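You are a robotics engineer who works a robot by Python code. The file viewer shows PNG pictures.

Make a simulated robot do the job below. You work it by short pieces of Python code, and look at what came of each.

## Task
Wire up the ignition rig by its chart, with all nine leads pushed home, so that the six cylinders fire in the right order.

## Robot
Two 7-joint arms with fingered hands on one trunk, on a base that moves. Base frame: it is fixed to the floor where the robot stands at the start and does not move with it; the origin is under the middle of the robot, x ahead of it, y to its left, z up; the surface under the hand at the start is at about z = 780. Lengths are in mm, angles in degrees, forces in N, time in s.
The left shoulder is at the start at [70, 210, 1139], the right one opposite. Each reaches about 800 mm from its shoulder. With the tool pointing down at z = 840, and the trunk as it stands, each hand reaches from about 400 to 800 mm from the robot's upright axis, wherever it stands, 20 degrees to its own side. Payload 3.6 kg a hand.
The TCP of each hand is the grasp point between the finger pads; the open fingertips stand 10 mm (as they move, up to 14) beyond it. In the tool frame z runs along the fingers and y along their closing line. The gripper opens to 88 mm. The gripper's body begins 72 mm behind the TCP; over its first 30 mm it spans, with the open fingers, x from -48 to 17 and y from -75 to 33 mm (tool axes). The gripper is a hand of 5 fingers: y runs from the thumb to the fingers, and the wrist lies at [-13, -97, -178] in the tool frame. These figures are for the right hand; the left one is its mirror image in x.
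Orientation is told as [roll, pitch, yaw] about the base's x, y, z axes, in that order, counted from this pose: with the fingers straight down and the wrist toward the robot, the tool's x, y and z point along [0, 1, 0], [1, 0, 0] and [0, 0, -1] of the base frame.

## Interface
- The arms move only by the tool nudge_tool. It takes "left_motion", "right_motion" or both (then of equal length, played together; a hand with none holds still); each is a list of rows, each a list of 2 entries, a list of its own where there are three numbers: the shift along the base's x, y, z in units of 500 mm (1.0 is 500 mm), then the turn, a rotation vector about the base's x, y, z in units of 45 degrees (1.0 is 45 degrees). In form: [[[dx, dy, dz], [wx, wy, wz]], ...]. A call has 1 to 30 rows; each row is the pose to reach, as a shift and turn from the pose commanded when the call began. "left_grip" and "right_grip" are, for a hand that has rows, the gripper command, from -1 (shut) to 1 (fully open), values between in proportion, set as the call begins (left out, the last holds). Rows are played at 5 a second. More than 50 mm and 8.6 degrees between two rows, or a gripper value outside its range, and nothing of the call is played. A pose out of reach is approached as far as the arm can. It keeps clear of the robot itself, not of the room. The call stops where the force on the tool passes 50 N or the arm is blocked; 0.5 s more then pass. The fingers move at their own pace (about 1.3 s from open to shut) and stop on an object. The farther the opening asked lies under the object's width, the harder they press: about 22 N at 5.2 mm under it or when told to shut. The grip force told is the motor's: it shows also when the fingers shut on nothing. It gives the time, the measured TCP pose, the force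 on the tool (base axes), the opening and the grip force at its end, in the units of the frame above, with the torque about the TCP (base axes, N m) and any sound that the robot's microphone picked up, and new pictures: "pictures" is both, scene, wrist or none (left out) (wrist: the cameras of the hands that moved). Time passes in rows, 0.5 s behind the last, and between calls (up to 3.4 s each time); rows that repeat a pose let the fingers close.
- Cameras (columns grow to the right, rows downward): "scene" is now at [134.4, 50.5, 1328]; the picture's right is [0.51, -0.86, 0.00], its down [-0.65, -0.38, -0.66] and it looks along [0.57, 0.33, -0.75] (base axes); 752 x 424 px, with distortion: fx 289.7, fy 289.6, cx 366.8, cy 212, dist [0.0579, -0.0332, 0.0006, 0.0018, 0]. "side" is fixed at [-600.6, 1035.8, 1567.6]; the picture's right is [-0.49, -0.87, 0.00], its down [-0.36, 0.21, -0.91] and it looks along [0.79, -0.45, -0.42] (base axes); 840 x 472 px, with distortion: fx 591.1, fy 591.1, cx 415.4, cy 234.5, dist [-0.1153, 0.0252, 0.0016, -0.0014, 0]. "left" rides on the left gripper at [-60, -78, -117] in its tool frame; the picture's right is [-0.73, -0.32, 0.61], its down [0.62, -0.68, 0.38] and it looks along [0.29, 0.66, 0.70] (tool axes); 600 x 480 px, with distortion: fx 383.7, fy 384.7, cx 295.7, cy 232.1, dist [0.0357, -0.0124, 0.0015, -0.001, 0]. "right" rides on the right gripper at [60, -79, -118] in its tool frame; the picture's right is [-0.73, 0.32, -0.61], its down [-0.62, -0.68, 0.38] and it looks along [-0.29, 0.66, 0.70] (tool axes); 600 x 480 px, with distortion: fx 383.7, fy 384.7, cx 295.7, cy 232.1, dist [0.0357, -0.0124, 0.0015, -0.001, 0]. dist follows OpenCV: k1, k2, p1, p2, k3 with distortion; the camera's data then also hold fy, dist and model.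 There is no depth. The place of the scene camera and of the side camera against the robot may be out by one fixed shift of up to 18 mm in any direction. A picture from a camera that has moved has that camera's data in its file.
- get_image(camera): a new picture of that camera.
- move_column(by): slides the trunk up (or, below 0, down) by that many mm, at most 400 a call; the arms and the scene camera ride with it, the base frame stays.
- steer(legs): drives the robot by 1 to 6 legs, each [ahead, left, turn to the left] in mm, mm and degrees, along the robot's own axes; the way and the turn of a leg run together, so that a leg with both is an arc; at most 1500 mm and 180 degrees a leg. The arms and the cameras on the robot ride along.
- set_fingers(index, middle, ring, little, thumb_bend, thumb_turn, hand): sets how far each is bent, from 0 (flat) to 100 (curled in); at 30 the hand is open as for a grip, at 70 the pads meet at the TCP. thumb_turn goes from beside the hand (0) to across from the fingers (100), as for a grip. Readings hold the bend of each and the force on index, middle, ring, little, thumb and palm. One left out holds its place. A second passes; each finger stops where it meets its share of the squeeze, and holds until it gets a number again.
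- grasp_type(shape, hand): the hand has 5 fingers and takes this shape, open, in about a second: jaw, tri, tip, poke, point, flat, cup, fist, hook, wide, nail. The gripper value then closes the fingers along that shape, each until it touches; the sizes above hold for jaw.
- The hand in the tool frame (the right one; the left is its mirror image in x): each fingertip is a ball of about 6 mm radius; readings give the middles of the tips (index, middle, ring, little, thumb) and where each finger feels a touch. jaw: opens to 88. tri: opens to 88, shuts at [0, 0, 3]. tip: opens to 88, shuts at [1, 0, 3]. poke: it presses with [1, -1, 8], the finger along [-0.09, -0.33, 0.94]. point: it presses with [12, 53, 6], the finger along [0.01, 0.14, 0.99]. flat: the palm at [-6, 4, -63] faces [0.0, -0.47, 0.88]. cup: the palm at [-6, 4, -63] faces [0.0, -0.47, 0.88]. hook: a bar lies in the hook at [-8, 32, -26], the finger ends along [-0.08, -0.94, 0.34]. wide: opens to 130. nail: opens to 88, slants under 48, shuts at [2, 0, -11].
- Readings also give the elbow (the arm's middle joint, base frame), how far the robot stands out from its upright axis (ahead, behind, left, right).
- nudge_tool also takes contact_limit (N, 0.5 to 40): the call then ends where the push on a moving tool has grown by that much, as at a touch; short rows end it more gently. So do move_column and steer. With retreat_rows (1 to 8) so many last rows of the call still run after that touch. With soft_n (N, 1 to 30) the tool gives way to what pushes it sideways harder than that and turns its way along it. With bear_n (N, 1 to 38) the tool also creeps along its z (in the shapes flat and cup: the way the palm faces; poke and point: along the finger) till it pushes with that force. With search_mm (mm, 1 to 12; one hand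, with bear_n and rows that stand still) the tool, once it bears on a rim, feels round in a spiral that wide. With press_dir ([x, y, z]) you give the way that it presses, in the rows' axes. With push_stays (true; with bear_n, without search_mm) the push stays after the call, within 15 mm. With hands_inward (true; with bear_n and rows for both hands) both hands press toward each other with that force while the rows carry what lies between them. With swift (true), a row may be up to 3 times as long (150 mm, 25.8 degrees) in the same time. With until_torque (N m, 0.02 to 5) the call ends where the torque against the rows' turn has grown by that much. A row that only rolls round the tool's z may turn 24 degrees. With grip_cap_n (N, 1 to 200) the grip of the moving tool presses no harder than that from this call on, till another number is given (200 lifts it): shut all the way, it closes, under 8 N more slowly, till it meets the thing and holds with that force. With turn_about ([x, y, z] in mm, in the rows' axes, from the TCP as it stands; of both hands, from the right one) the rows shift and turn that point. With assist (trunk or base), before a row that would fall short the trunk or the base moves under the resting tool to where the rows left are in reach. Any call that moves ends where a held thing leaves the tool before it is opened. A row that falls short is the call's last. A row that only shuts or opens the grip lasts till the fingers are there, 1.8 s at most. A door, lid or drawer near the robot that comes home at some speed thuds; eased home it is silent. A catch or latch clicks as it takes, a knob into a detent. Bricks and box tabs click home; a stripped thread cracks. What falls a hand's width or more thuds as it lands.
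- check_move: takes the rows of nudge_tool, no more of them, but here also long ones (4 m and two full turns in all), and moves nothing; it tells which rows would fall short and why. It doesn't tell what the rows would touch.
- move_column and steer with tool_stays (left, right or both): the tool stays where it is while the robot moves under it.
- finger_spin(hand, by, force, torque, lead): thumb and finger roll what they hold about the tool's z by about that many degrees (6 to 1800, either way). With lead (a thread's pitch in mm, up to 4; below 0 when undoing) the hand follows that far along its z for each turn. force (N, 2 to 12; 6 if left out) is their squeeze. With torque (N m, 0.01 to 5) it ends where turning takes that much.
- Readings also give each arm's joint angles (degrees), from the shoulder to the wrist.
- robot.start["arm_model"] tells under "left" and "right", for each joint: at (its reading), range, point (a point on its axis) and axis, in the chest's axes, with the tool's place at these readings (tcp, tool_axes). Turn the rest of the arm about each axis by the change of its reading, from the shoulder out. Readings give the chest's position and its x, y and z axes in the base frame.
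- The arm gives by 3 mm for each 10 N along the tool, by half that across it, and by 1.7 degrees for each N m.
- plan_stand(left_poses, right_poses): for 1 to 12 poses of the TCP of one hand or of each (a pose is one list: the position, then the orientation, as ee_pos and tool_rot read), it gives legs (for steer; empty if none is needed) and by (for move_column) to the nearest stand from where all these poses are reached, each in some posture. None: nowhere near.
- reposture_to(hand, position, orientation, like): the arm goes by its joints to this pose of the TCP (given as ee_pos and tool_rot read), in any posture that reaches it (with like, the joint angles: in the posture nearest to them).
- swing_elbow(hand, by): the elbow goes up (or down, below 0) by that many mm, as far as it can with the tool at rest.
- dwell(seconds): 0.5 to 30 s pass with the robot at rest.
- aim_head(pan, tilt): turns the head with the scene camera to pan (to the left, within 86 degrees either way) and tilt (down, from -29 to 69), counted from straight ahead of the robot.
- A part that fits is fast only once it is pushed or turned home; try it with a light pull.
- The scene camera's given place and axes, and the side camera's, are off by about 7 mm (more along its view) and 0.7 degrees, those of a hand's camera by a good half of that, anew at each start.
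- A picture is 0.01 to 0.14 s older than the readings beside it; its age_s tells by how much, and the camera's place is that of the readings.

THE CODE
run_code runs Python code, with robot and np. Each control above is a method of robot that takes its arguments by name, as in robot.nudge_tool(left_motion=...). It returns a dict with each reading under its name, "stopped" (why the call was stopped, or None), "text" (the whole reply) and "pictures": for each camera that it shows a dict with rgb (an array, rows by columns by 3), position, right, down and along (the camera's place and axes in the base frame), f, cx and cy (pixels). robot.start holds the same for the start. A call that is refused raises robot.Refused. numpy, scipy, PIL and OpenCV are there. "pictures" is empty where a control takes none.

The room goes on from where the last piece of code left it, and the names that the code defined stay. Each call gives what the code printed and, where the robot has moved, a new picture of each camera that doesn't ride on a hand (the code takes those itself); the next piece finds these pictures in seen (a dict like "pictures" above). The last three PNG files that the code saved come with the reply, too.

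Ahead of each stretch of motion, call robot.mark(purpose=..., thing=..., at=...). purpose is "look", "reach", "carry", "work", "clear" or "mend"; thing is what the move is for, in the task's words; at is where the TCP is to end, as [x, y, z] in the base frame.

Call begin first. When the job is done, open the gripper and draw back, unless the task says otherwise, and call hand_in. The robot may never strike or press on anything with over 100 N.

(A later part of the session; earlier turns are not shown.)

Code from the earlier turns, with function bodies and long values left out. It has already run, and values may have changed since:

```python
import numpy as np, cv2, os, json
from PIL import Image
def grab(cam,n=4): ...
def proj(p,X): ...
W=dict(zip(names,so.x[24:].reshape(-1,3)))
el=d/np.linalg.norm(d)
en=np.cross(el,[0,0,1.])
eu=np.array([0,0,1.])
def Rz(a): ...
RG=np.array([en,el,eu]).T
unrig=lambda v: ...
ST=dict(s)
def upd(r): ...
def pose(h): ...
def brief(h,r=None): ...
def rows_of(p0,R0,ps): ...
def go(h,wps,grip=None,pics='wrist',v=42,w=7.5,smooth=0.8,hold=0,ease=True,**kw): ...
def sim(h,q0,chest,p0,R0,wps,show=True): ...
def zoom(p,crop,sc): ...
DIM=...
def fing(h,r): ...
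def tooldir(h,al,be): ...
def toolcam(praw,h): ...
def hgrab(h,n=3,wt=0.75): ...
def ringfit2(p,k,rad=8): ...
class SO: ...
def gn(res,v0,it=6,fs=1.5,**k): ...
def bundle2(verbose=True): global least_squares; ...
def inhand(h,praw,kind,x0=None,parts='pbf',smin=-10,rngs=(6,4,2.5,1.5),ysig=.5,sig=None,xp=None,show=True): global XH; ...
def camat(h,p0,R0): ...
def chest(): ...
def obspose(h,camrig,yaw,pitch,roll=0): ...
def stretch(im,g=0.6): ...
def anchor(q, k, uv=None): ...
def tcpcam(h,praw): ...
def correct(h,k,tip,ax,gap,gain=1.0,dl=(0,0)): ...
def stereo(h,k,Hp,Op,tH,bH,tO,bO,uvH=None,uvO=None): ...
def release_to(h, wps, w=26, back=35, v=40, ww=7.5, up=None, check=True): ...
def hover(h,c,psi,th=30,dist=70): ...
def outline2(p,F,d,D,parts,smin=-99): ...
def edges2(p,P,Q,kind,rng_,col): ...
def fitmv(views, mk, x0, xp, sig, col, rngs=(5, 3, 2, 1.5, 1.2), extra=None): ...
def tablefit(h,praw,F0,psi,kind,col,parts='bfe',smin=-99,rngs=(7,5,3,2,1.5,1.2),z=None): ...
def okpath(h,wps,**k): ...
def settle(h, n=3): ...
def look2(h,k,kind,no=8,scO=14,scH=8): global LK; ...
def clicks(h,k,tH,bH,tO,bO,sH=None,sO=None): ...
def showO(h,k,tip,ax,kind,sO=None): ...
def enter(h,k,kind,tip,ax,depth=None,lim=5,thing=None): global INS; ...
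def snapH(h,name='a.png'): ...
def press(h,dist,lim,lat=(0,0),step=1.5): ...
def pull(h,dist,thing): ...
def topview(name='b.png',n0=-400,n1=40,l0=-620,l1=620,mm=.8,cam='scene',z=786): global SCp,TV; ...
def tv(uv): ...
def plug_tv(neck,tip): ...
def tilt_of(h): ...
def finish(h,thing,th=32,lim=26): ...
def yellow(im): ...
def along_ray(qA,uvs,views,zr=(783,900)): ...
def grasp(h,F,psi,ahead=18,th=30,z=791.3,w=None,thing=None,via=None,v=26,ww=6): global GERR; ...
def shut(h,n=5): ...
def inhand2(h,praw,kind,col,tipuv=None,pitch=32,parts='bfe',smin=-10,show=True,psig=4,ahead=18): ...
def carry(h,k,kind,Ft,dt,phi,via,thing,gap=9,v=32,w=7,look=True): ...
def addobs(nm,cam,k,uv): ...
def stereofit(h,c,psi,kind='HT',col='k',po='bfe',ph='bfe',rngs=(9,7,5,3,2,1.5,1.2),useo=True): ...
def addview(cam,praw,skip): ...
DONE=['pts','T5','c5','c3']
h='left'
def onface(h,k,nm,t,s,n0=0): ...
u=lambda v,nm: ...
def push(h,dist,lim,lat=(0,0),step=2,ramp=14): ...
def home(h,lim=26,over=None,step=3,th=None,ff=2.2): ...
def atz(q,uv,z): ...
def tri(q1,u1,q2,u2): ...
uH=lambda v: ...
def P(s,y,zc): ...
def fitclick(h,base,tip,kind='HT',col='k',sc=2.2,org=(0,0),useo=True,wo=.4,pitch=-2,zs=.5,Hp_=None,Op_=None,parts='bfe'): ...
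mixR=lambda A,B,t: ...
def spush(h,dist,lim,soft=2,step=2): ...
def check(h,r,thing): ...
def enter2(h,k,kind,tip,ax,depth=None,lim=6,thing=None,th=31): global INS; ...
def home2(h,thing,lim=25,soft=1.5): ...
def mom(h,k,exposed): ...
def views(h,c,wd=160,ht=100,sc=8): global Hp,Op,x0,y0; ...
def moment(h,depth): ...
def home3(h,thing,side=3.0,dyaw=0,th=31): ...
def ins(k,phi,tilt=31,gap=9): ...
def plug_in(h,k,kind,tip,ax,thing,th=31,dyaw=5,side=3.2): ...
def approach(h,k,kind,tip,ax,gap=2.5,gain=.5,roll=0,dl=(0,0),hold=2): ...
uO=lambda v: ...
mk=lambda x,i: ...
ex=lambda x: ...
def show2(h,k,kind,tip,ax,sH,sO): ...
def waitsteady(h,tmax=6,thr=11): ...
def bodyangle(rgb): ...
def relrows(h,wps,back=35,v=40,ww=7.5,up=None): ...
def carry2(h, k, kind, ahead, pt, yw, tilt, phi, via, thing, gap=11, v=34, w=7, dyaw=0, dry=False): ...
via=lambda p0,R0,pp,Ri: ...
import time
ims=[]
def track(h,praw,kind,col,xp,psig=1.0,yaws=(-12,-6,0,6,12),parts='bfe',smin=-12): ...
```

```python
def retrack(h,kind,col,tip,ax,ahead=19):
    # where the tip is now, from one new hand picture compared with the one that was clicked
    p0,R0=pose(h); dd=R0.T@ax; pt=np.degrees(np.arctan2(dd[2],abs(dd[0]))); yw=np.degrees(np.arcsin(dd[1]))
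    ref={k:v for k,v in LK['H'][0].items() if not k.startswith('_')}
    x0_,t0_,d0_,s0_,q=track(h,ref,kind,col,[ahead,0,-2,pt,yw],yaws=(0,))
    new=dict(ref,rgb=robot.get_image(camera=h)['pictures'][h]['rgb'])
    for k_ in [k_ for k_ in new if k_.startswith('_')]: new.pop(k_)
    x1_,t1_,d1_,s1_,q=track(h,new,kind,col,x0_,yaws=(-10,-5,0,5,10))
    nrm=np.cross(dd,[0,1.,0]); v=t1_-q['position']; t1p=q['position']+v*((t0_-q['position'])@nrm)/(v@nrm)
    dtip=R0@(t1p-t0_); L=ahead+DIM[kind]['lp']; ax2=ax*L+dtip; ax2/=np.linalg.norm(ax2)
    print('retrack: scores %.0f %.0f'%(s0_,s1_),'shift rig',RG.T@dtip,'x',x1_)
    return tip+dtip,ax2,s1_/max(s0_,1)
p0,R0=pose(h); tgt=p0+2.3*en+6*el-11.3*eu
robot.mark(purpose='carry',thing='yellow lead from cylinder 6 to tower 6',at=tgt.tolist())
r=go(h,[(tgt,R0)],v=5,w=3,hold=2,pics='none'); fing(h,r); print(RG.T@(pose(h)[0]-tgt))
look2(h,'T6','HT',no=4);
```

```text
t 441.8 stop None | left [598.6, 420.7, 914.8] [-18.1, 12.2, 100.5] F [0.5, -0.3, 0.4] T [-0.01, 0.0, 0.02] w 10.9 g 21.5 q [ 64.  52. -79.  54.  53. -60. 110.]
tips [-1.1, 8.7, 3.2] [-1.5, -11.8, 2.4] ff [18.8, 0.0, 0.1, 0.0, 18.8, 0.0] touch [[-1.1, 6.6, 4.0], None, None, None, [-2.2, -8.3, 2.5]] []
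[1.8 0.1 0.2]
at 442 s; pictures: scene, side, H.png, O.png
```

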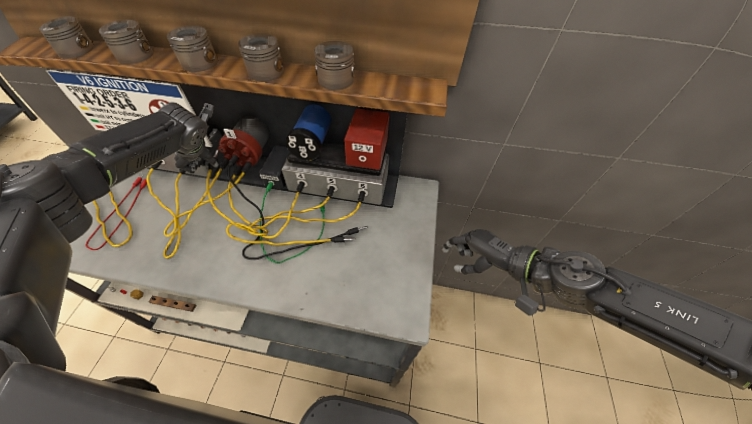

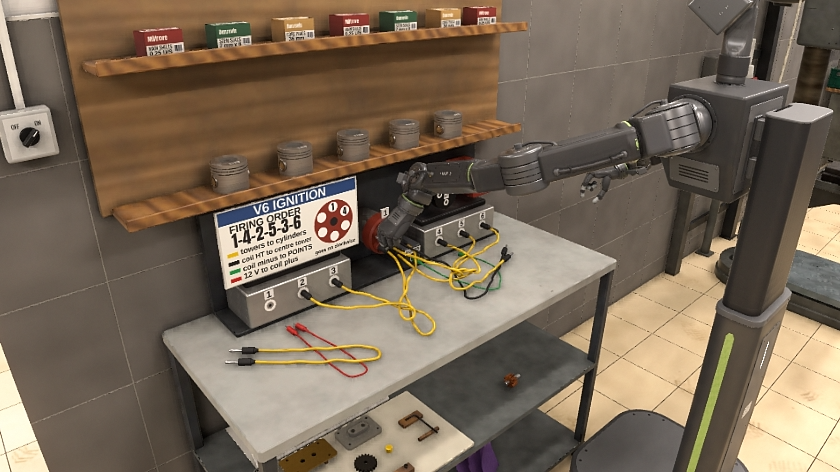

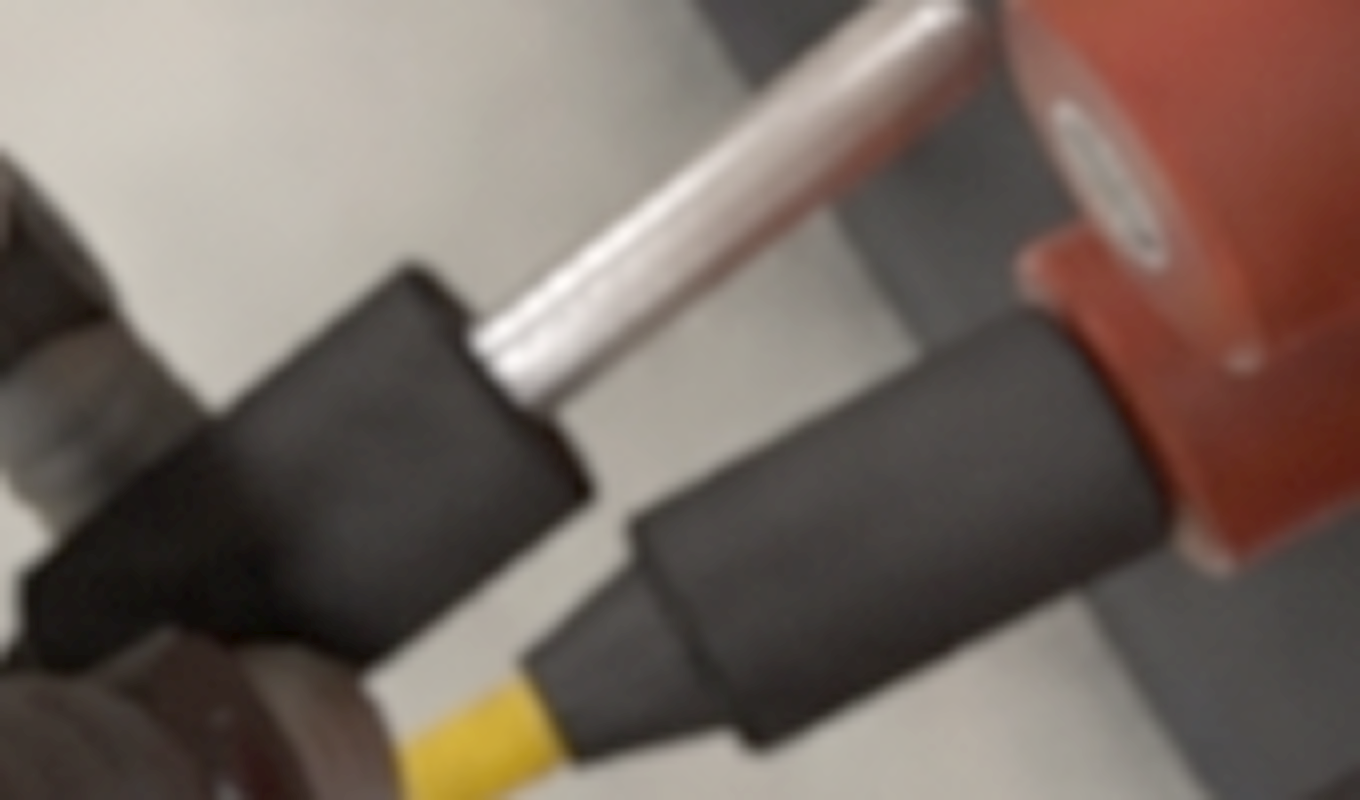

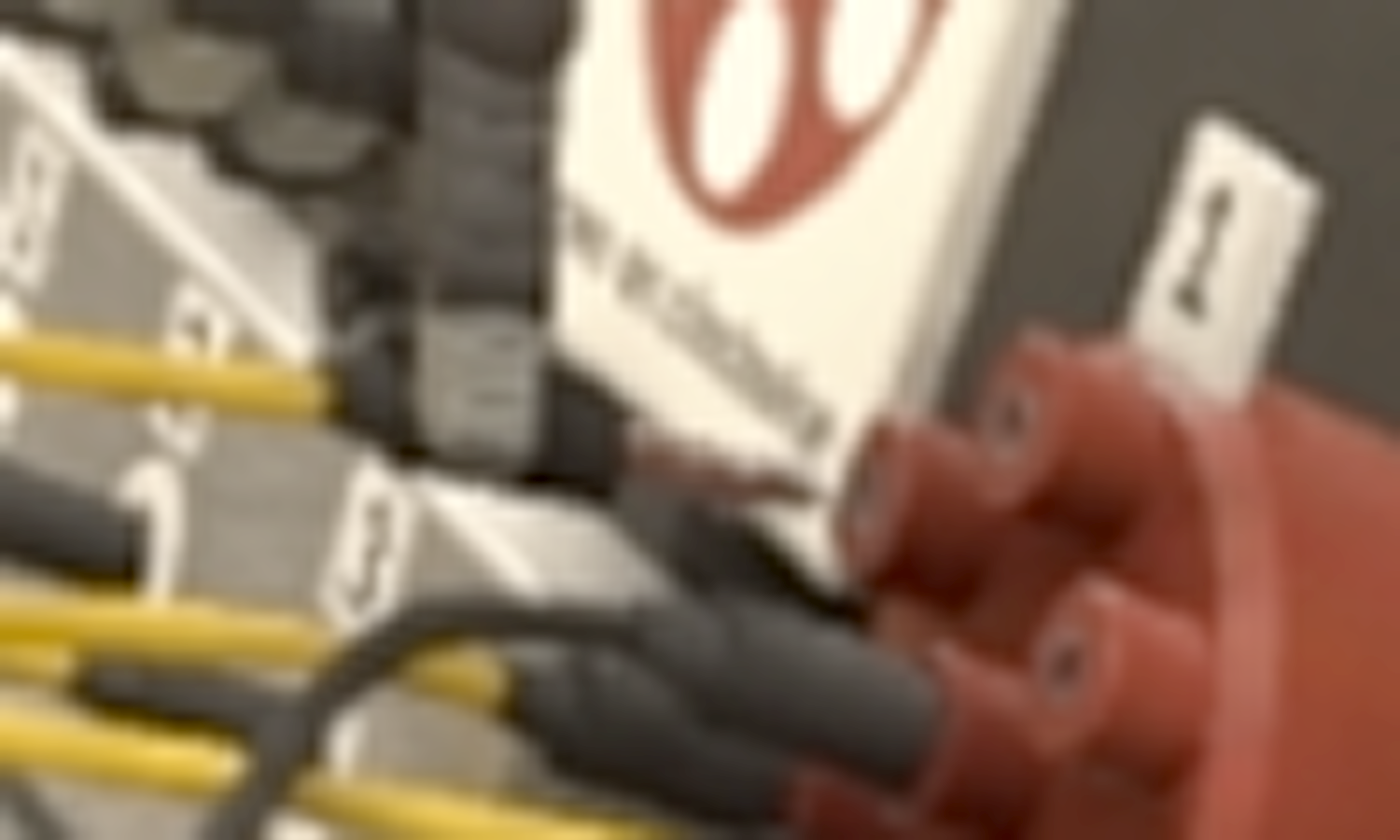

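```python
tip,ax=clicks(h,'T6',(978,6),(514,372),(818,486),(330,397),sH=(1108,185),sO=(866,497))
```

```text
anchor shifts [-0.5  0.4  0. ] [ 1.1 -0.6 -0.7] | tip-socket [ 0.4 12.  -2.5] axis l,z [ 6.1 10.1] obs px resid [0.7 0.1]
tool tip [-51.2   3.6   9. ] pitch 6.6 yaw 4.8
at 442 s; pictures: none, as the robot has not moved
```

```python
p0,R0=pose(h); tgt=p0-3.0*en-11.3*el+2.0*eu
robot.mark(purpose='carry',thing='yellow lead from cylinder 6 to tower 6',at=tgt.tolist())
ps=[(p0-2*en-1*el+.3*eu,R0),(p0-3*en-4.5*el+1*eu,R0),(p0-3*en-9*el+1.7*eu,R0),(tgt,R0),(tgt,R0)]
r=upd(robot.nudge_tool(left_motion=rows_of(p0,R0,ps))); brief(h); fing(h,r); print(RG.T@(pose(h)[0]-tgt))
look2(h,'T6','HT',no=4);
```

```text
t 443.6 stop None | left [598.3, 410.5, 915.5] [-18.1, 12.2, 100.5] F [0.5, 0.1, -0.1] T [-0.05, -0.01, -0.03] w 10.9 g 22.2 q [ 64.  53. -79.  58.  52. -62. 113.]
tips [-1.1, 8.7, 3.2] [-0.5, -11.7, 0.7] ff [19.8, 0.1, 0.0, 0.0, 19.7, 0.0] touch [[-0.9, 7.2, 3.9], None, None, None, [-0.9, -8.6, 2.1]] []
[ 0.7  1.4 -1.3]
at 446 s; pictures: scene, side, H.png, O.png
```

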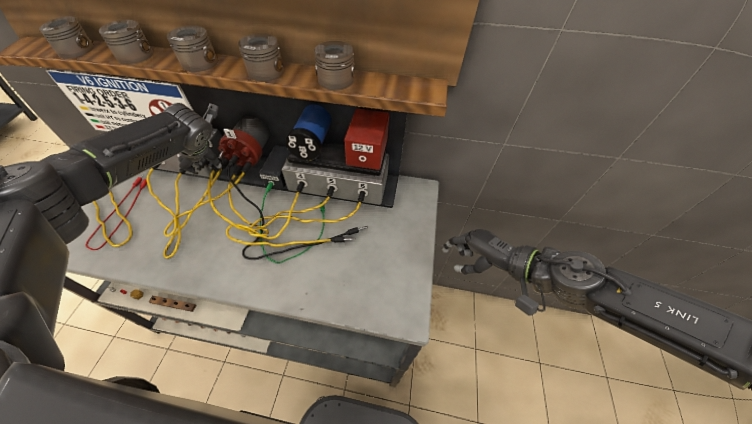

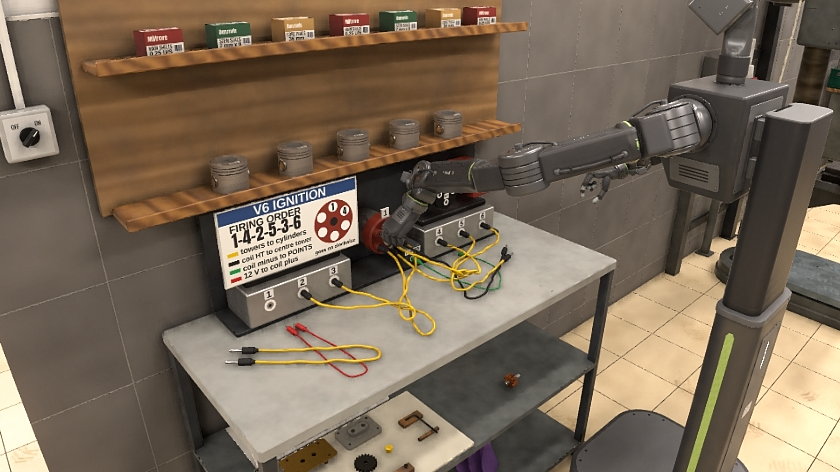

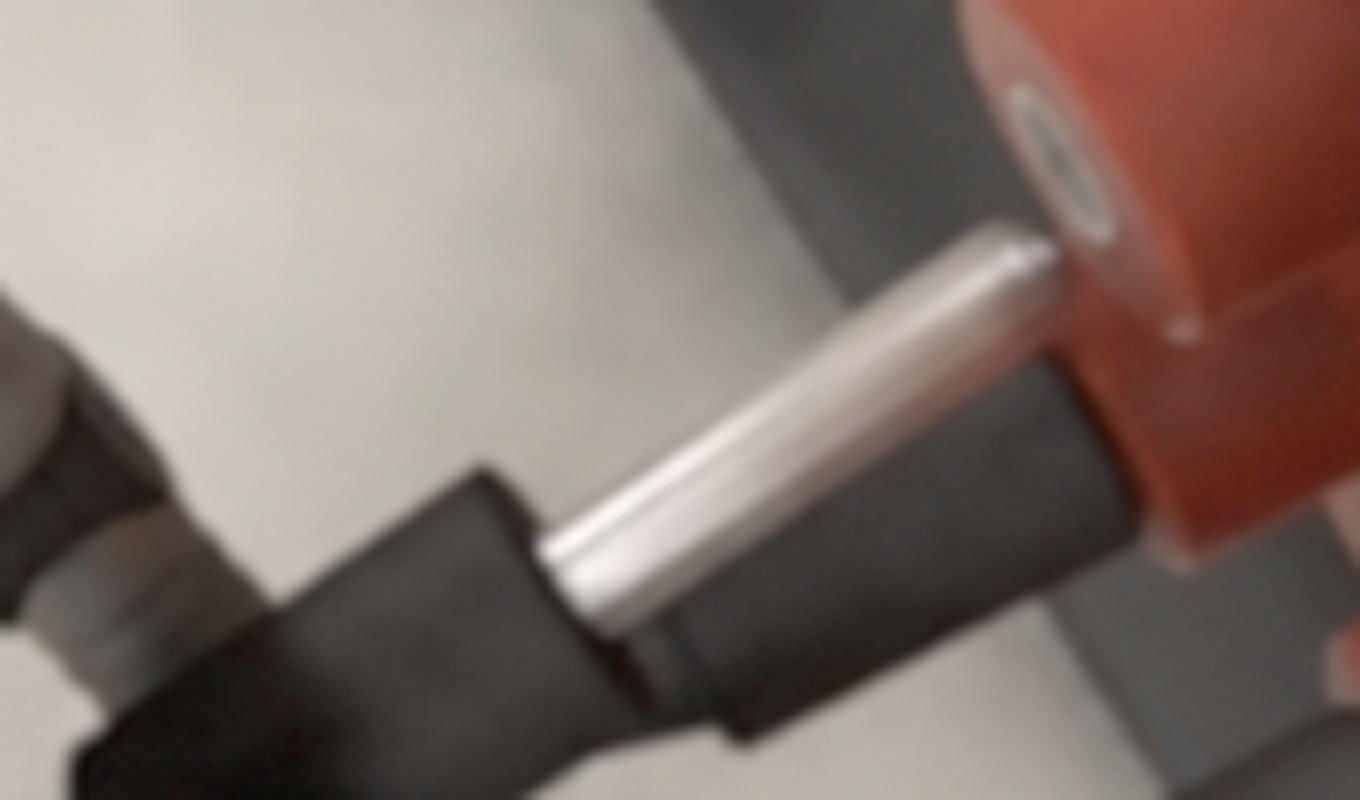

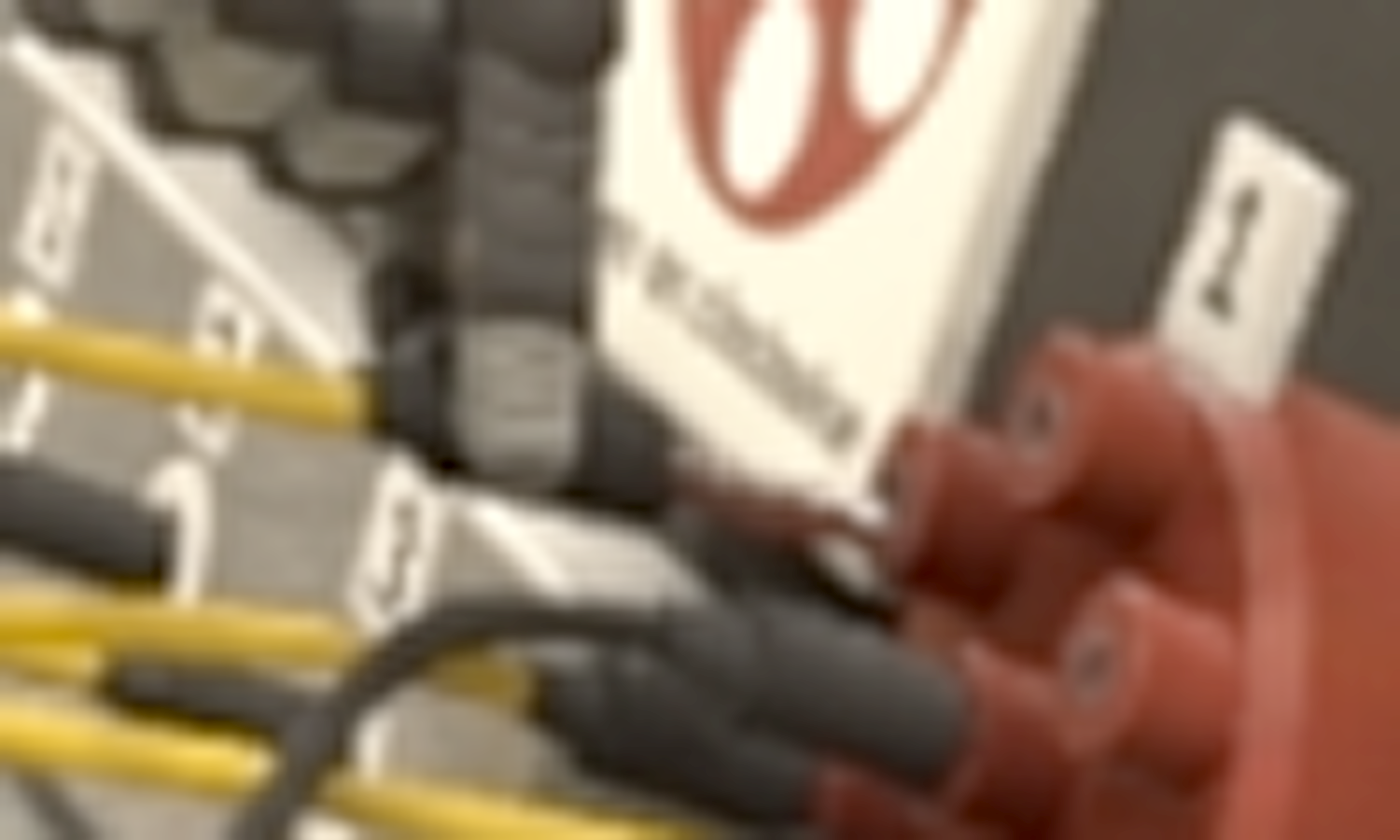

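```python
tip,ax=clicks(h,'T6',(1062,256),(577,592),(890,526),(370,402),sH=(1060,163),sO=(894,497))
tip2,ax2,ok=retrack(h,'HT','k',tip,ax)
e=RG.T@(tip2-W['T6']); print('tip now',e,ok)
if ok>.7 and np.hypot(e[1],e[2])<7.5 and e[0]<-.3:
    r=enter2(h,'T6','HT',tip2-.3*el,ax2,thing='yellow lead from cylinder 6 into tower 6',lim=7)
snapH(h)
```

```text
anchor shifts [ 0.1 -1.4 -0.5] [-1.1  0.4 -0.8] | tip-socket [-1.9 -3.1 -3.1] axis l,z [3.4 7.8] obs px resid [-0.6 -0.1]
tool tip [-50.2   0.4  10.2] pitch 9.5 yaw 2.7
retrack: scores 25 23 shift rig [ 0.5  3.3 -0.6] x [21.   0.8 -2.8  9.9  6.1]
tip now [-1.4  0.2 -3.8] 0.9047360685564171
t 451.2 stop None | left [608.5, 418.0, 926.2] [-31.0, 12.2, 100.2] F [-2.9, -1.7, -0.7] T [-0.04, 0.11, 0.0] w 9.8 g 22.2 q [ 60.  57. -77.  64.  44. -53. 127.]
tips [-1.1, 8.7, 3.2] [0.5, -12.6, 2.3] ff [19.4, 0.0, 0.0, 0.1, 19.3, 0.0] touch [[-1.3, 6.3, 2.4], None, None, None, [0.8, -7.9, 1.8]] []
depth 10.9 to home [19.1  1.5 -0.4] F rig [-3.2 -1.1 -0.7] tilt 31
at 451 s; pictures: scene, side, a.png
```

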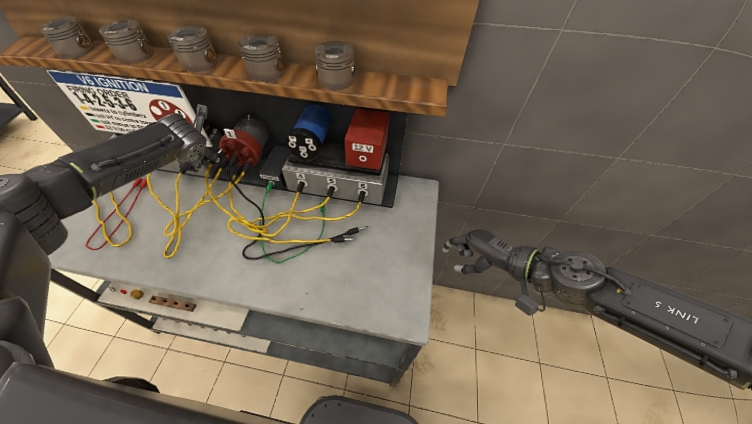

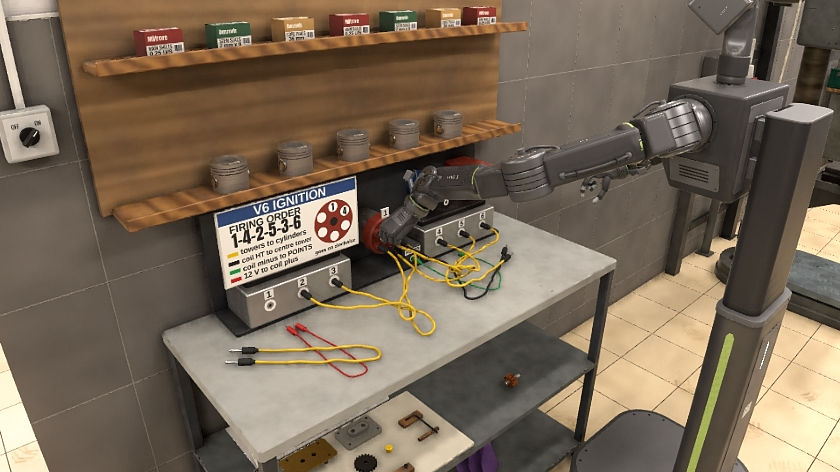

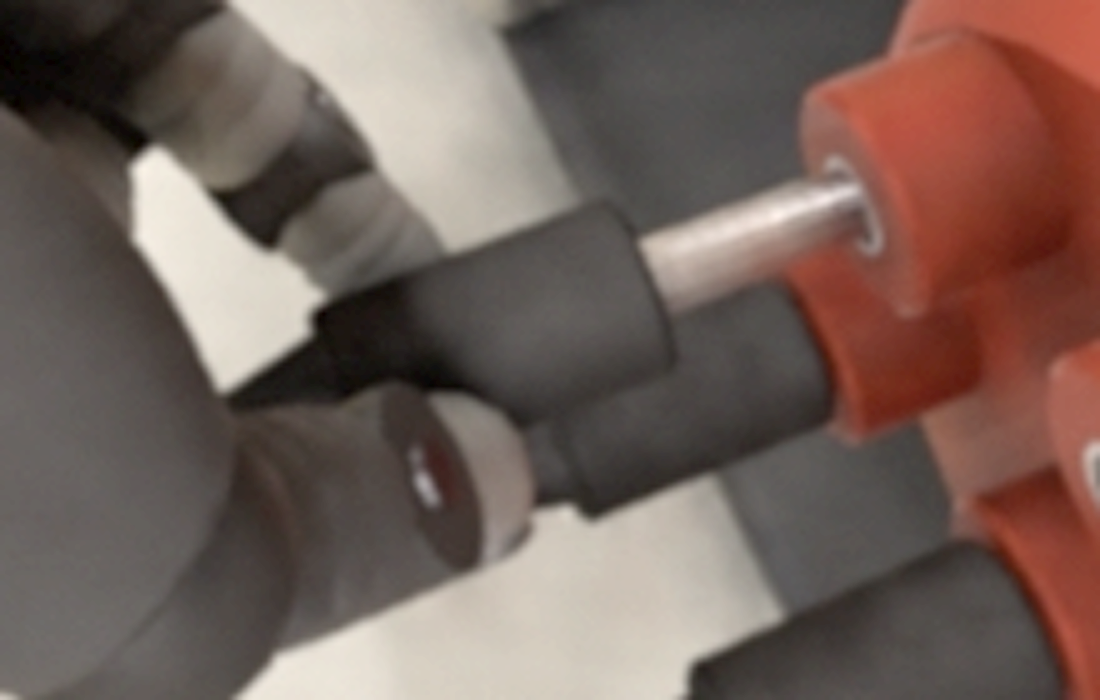

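```python
r=home3(h,'yellow lead at tower 6',dyaw=5,side=2.6)
```

```text
F rig [-3.2 -1.1 -0.7] M [-0.013, 0.073, 0.045] lever 44 dF [ 0.   1.  -1.7]
t 453.0 stop None | left [621.9, 419.4, 927.5] [-30.2, 11.9, 105.9] F [-11.6, -2.6, -1.4] T [-0.07, 0.09, 0.03] w 9.9 g 21.6 q [ 63.  53. -79.  58.  44. -57. 130.]
tips [-1.1, 8.7, 3.2] [2.7, -11.2, 1.1] ff [20.4, 0.0, 0.0, 0.0, 20.6, 0.0] touch [[-0.9, 7.5, 3.4], None, None, None, [3.3, -8.3, 1.4]] []
to home 5.7
  F rig [-11.9  -0.2  -1.4] M [-0.046, -0.009, 0.011] lever 36 dF [0.  0.3 0.2]
t 455.1 stop None | left [632.3, 421.0, 927.8] [-30.1, 11.8, 106.0] F [-17.4, -4.9, -1.3] T [-0.07, 0.09, 0.14] w 9.6 g 21.8 q [ 64.  49. -78.  53.  45. -56. 127.]
tips [-1.1, 8.7, 3.2] [3.8, -10.7, 1.6] ff [19.4, 0.1, 0.1, 0.0, 20.7, 0.0] touch [[0.2, 6.9, 2.9], None, None, None, [3.9, -8.3, 1.5]] [('heard', 'snap')]
to home [-4.8  3.4 -2. ] F rig [-18.   -1.3  -1.3] HEARD snap
  F rig [-18.   -1.3  -1.3] M [-0.04, -0.033, 0.129] lever 30 dF [0.  4.3 1.1]
t 456.4 stop None | left [629.6, 419.4, 926.8] [-30.5, 12.0, 105.5] F [3.8, 2.8, -1.6] T [0.0, 0.03, 0.07] w 9.5 g 22.5 q [ 62.  52. -78.  58.  44. -57. 129.]
tips [-0.8, 9.5, 3.2] [1.5, -10.5, 0.2] ff [20.1, 0.1, 0.1, 0.0, 17.5, 0.1] touch [[-1.4, 6.8, 2.9], None, None, None, [1.1, -7.9, 2.3]] []
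moved [-3. -1. -1.] F rig [ 4.3  2.  -1.6]
at 456 s; pictures: scene, side, a.png
```

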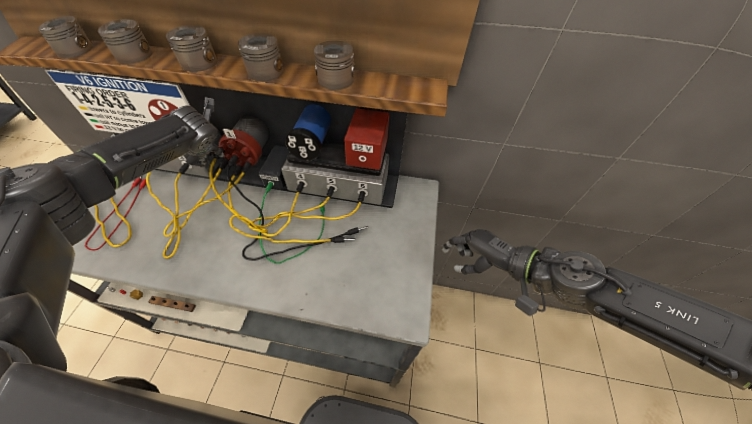

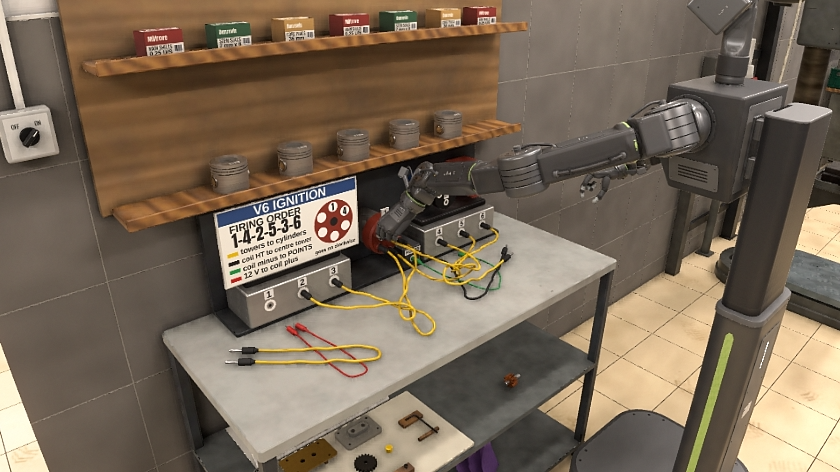

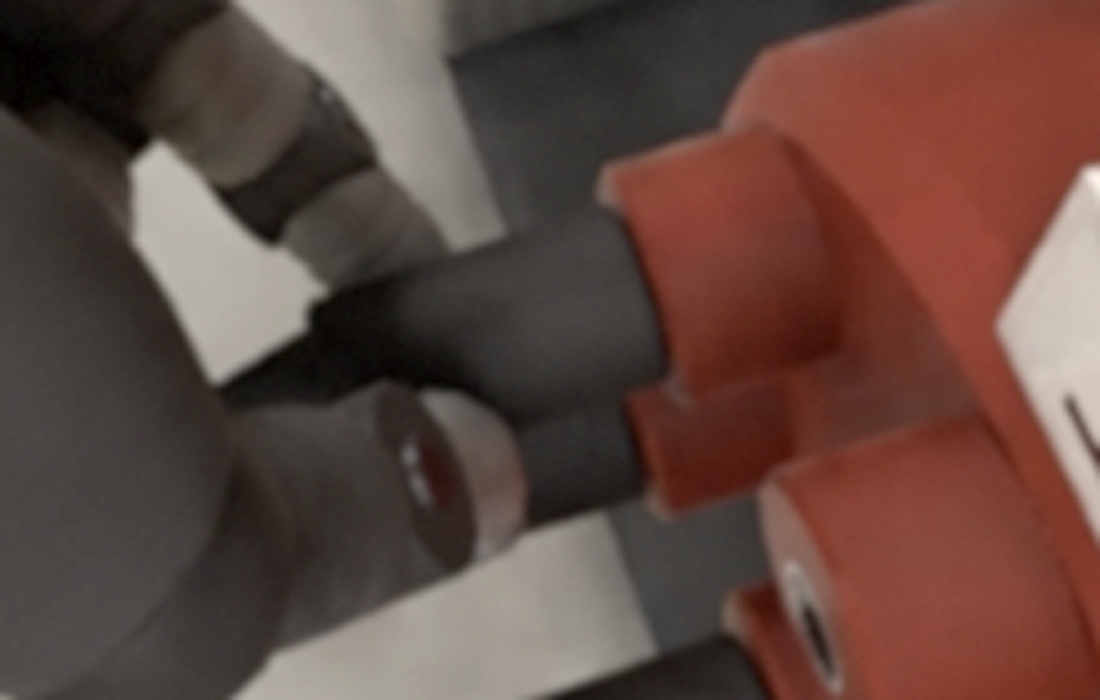

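```python
DONE.append('T6')
topview('b.png',-330,30,-450,130,.4)
Op=hgrab('right',6); Image.fromarray(zoom(Op,(0,20,270,290),5)).save('a.png')
Sd=grab('side',4)
Image.fromarray(zoom(Sd,(350,190,550,340),7)).save('c.png')
```

```text
at 456 s; pictures: b.png, a.png, c.png
```

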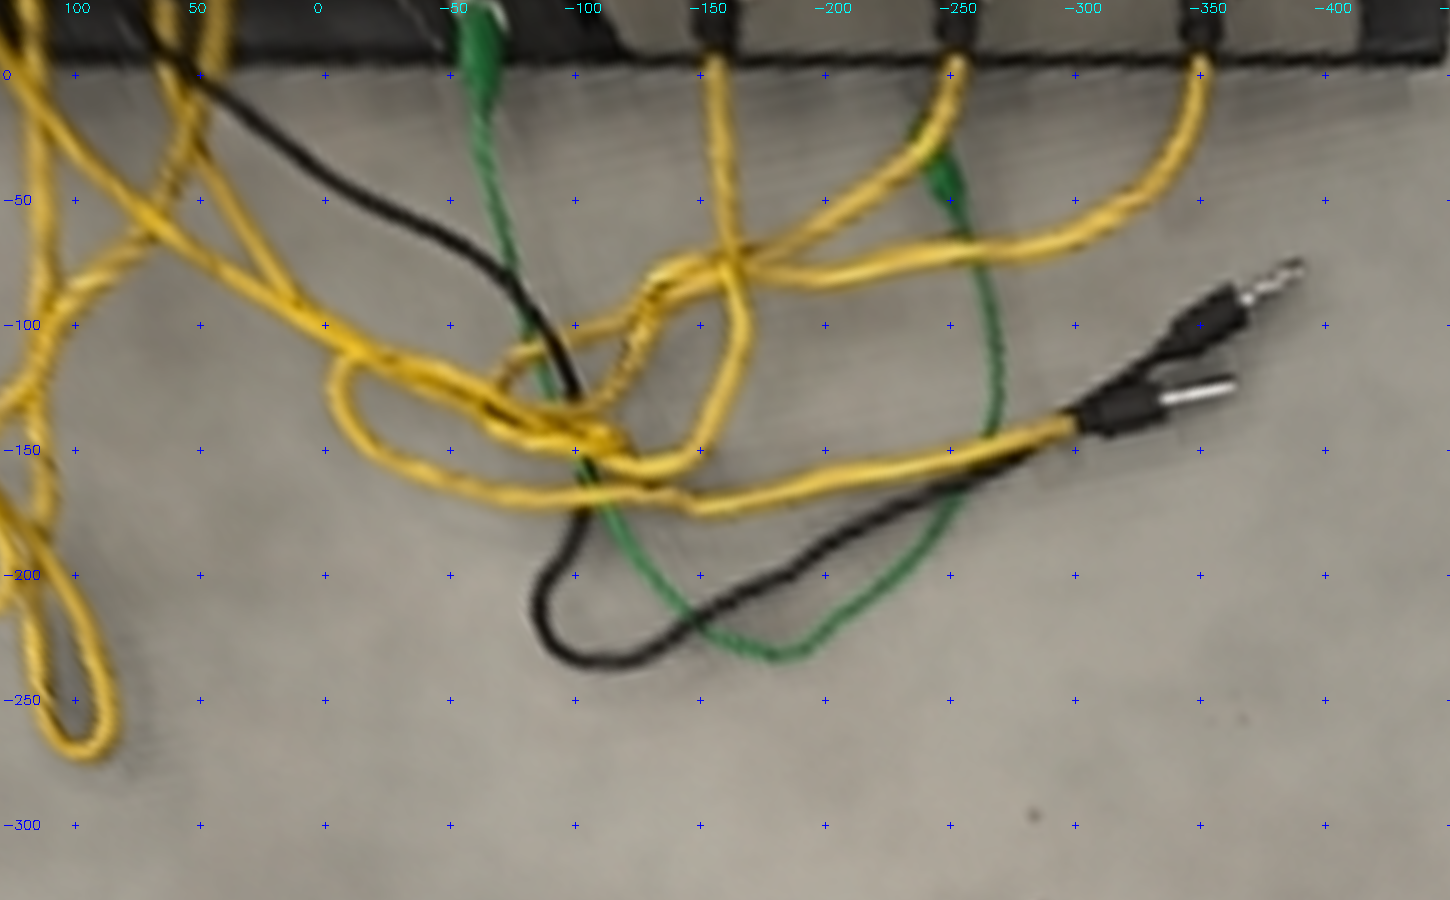

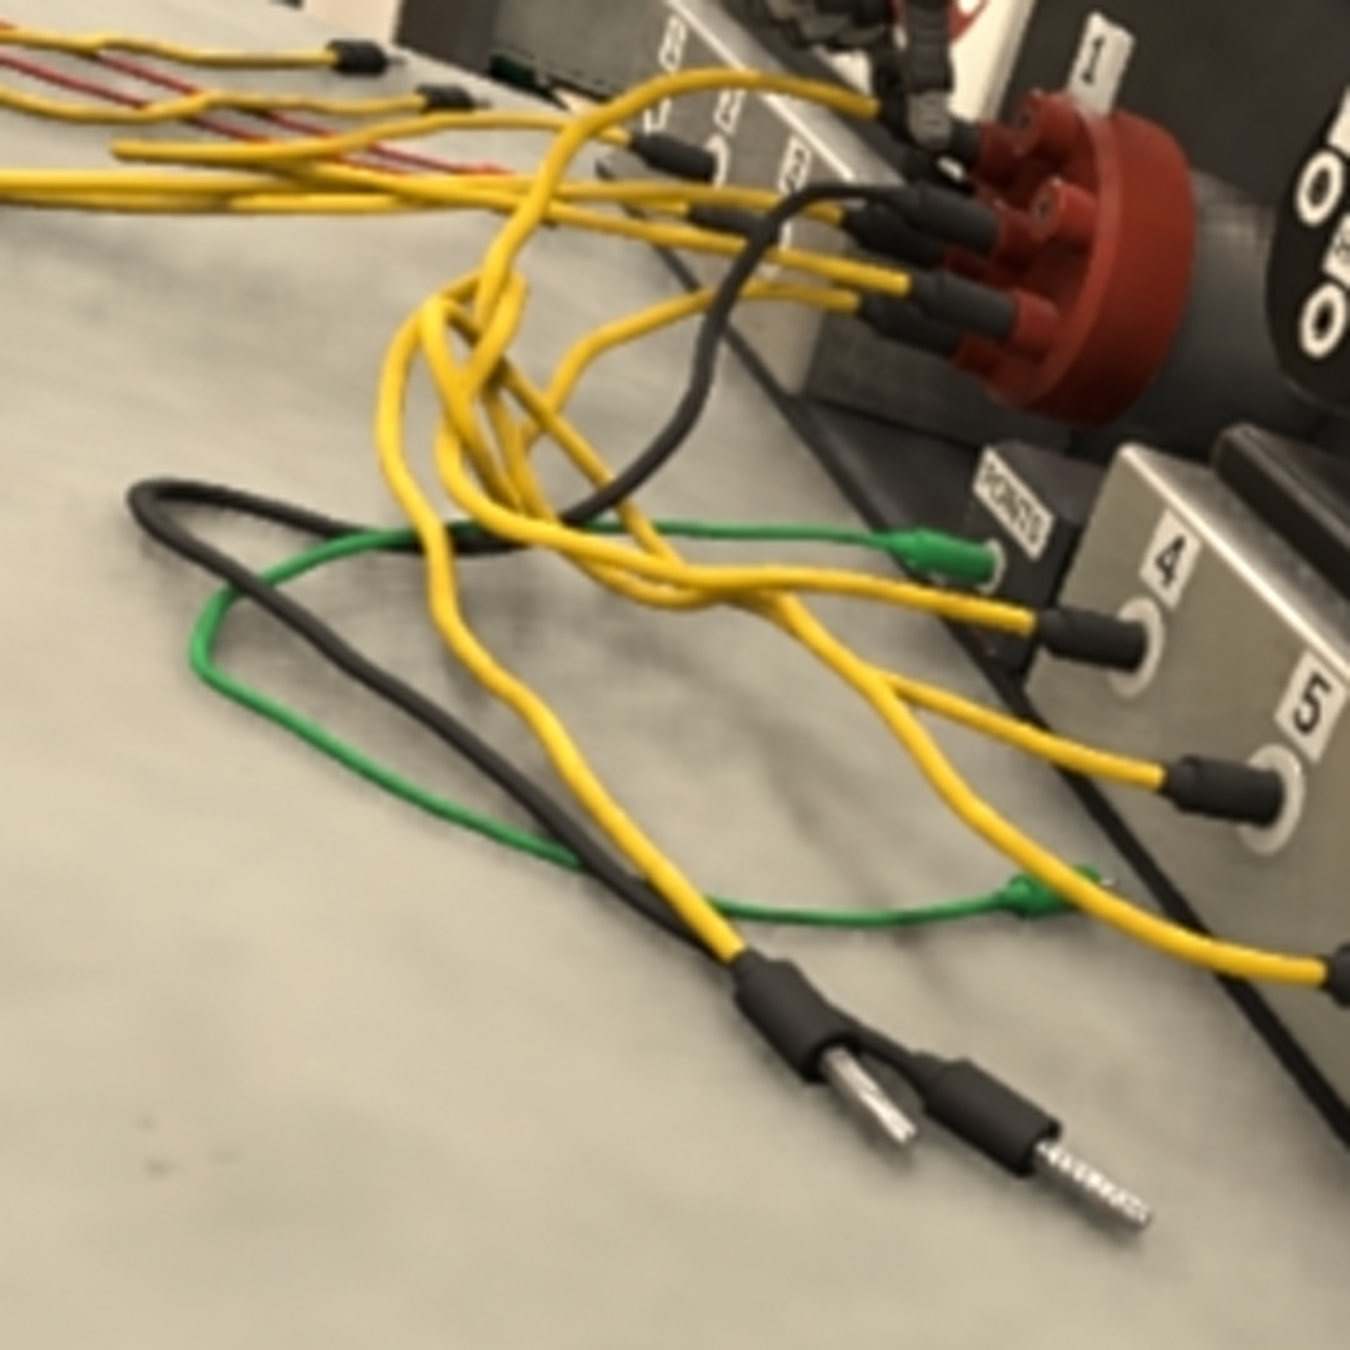

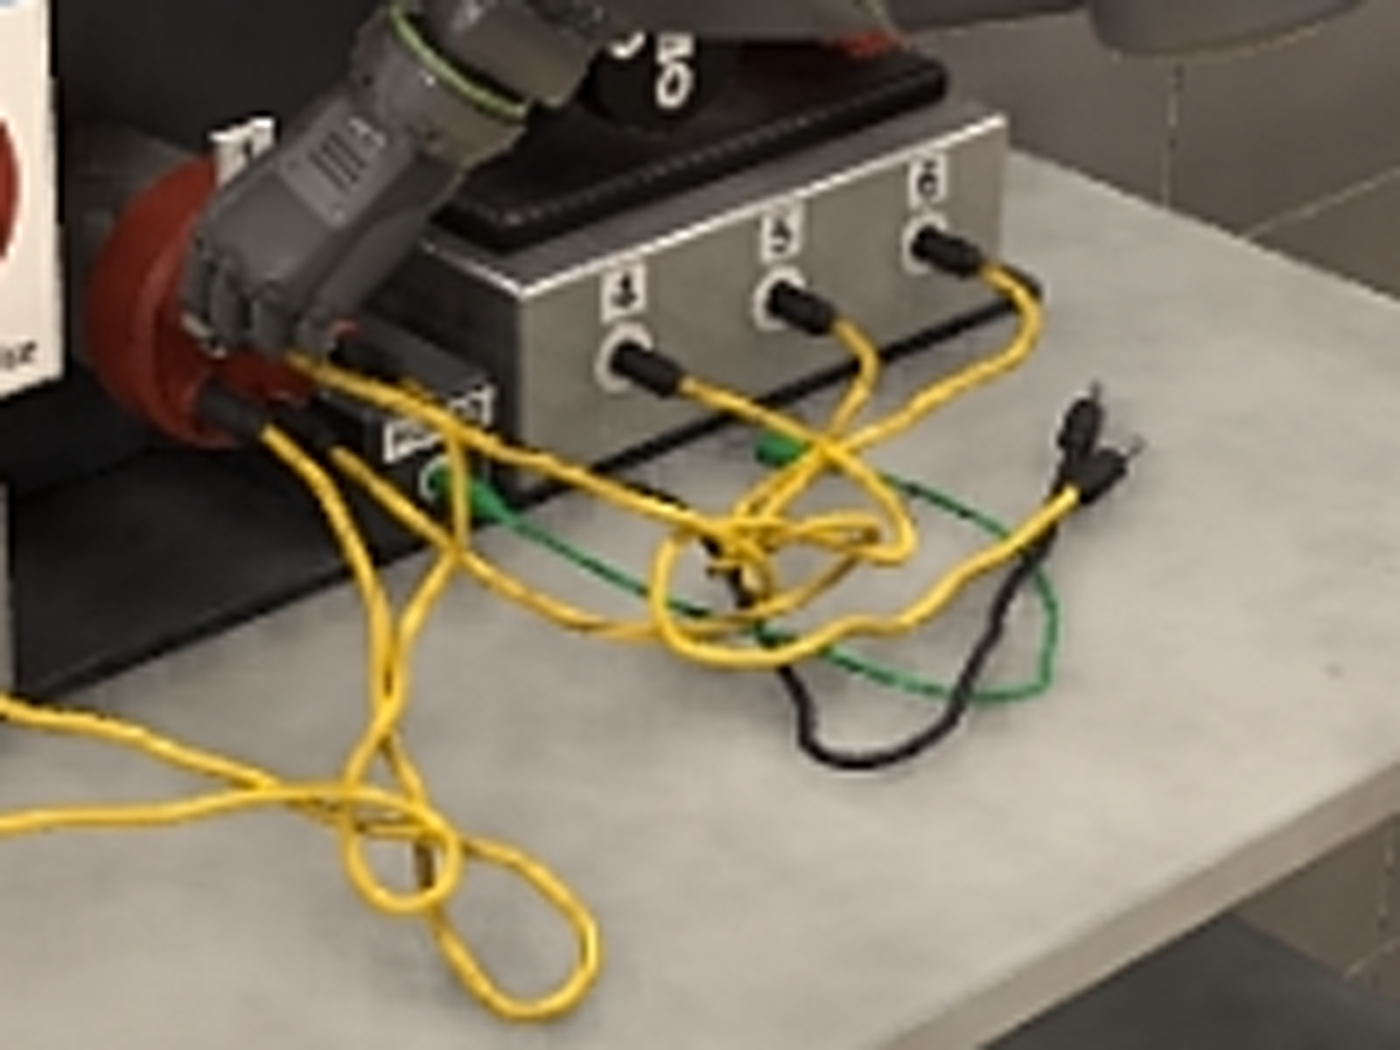

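```python
c,psi=plug_tv((1075,425),(1235,383))
p0,R0=pose(h); TH=24; hv=hover(h,c,psi,th=TH,dist=70)
wps=[(unrig([-100,-40,965]),mixR(R0,hv[1],.25)),(unrig([-150,-190,915]),mixR(R0,hv[1],.7)),hv]
sim(h,ST['left_joint angles'],chest(),p0,R0,[(p0-35*R0[:,2],R0)]+wps)
robot.mark(purpose='reach',thing='free plug of the yellow lead from cylinder 4',at=hv[0].tolist())
r=release_to(h,wps,w=26)
views(h,c)
```

```text
plug rig [-134.4 -321.3  788. ] psi rig -75 len 66
[-38.7  37.9 956.3] err 0.0 worst 0.0 margin 19 [ 60.  57. -71.  66.  42. -62. 128.] elbow [237. 451. -85.]
[-100.  -40.  965.] err 0.0 worst 0.0 margin 16 [ 45.  69. -60.  97.  34. -65. 128.] elbow [174. 485. -85.]
[-150. -190.  915.] err 0.0 worst 0.0 margin 28 [ 21.  62. -45. 112.  21. -53. 101.] elbow [ 145.  470. -143.]
[-141.6 -293.7  851.9] err 0.0 worst 0.0 margin 35 [ 24.  46. -52. 101.  19. -46.  79.] elbow [ 177.  414. -202.]
t 462.4 stop None | left [572.6, 75.5, 854.3] [-23.9, 0.1, 26.3] F [-0.2, -0.5, 0.3] T [0.04, -0.01, 0.03] w 23.7 g 0.1 q [ 52.  53. -91. 102.  14. -40. 108.]
at 462 s; pictures: scene, side, a.png, b.png
```

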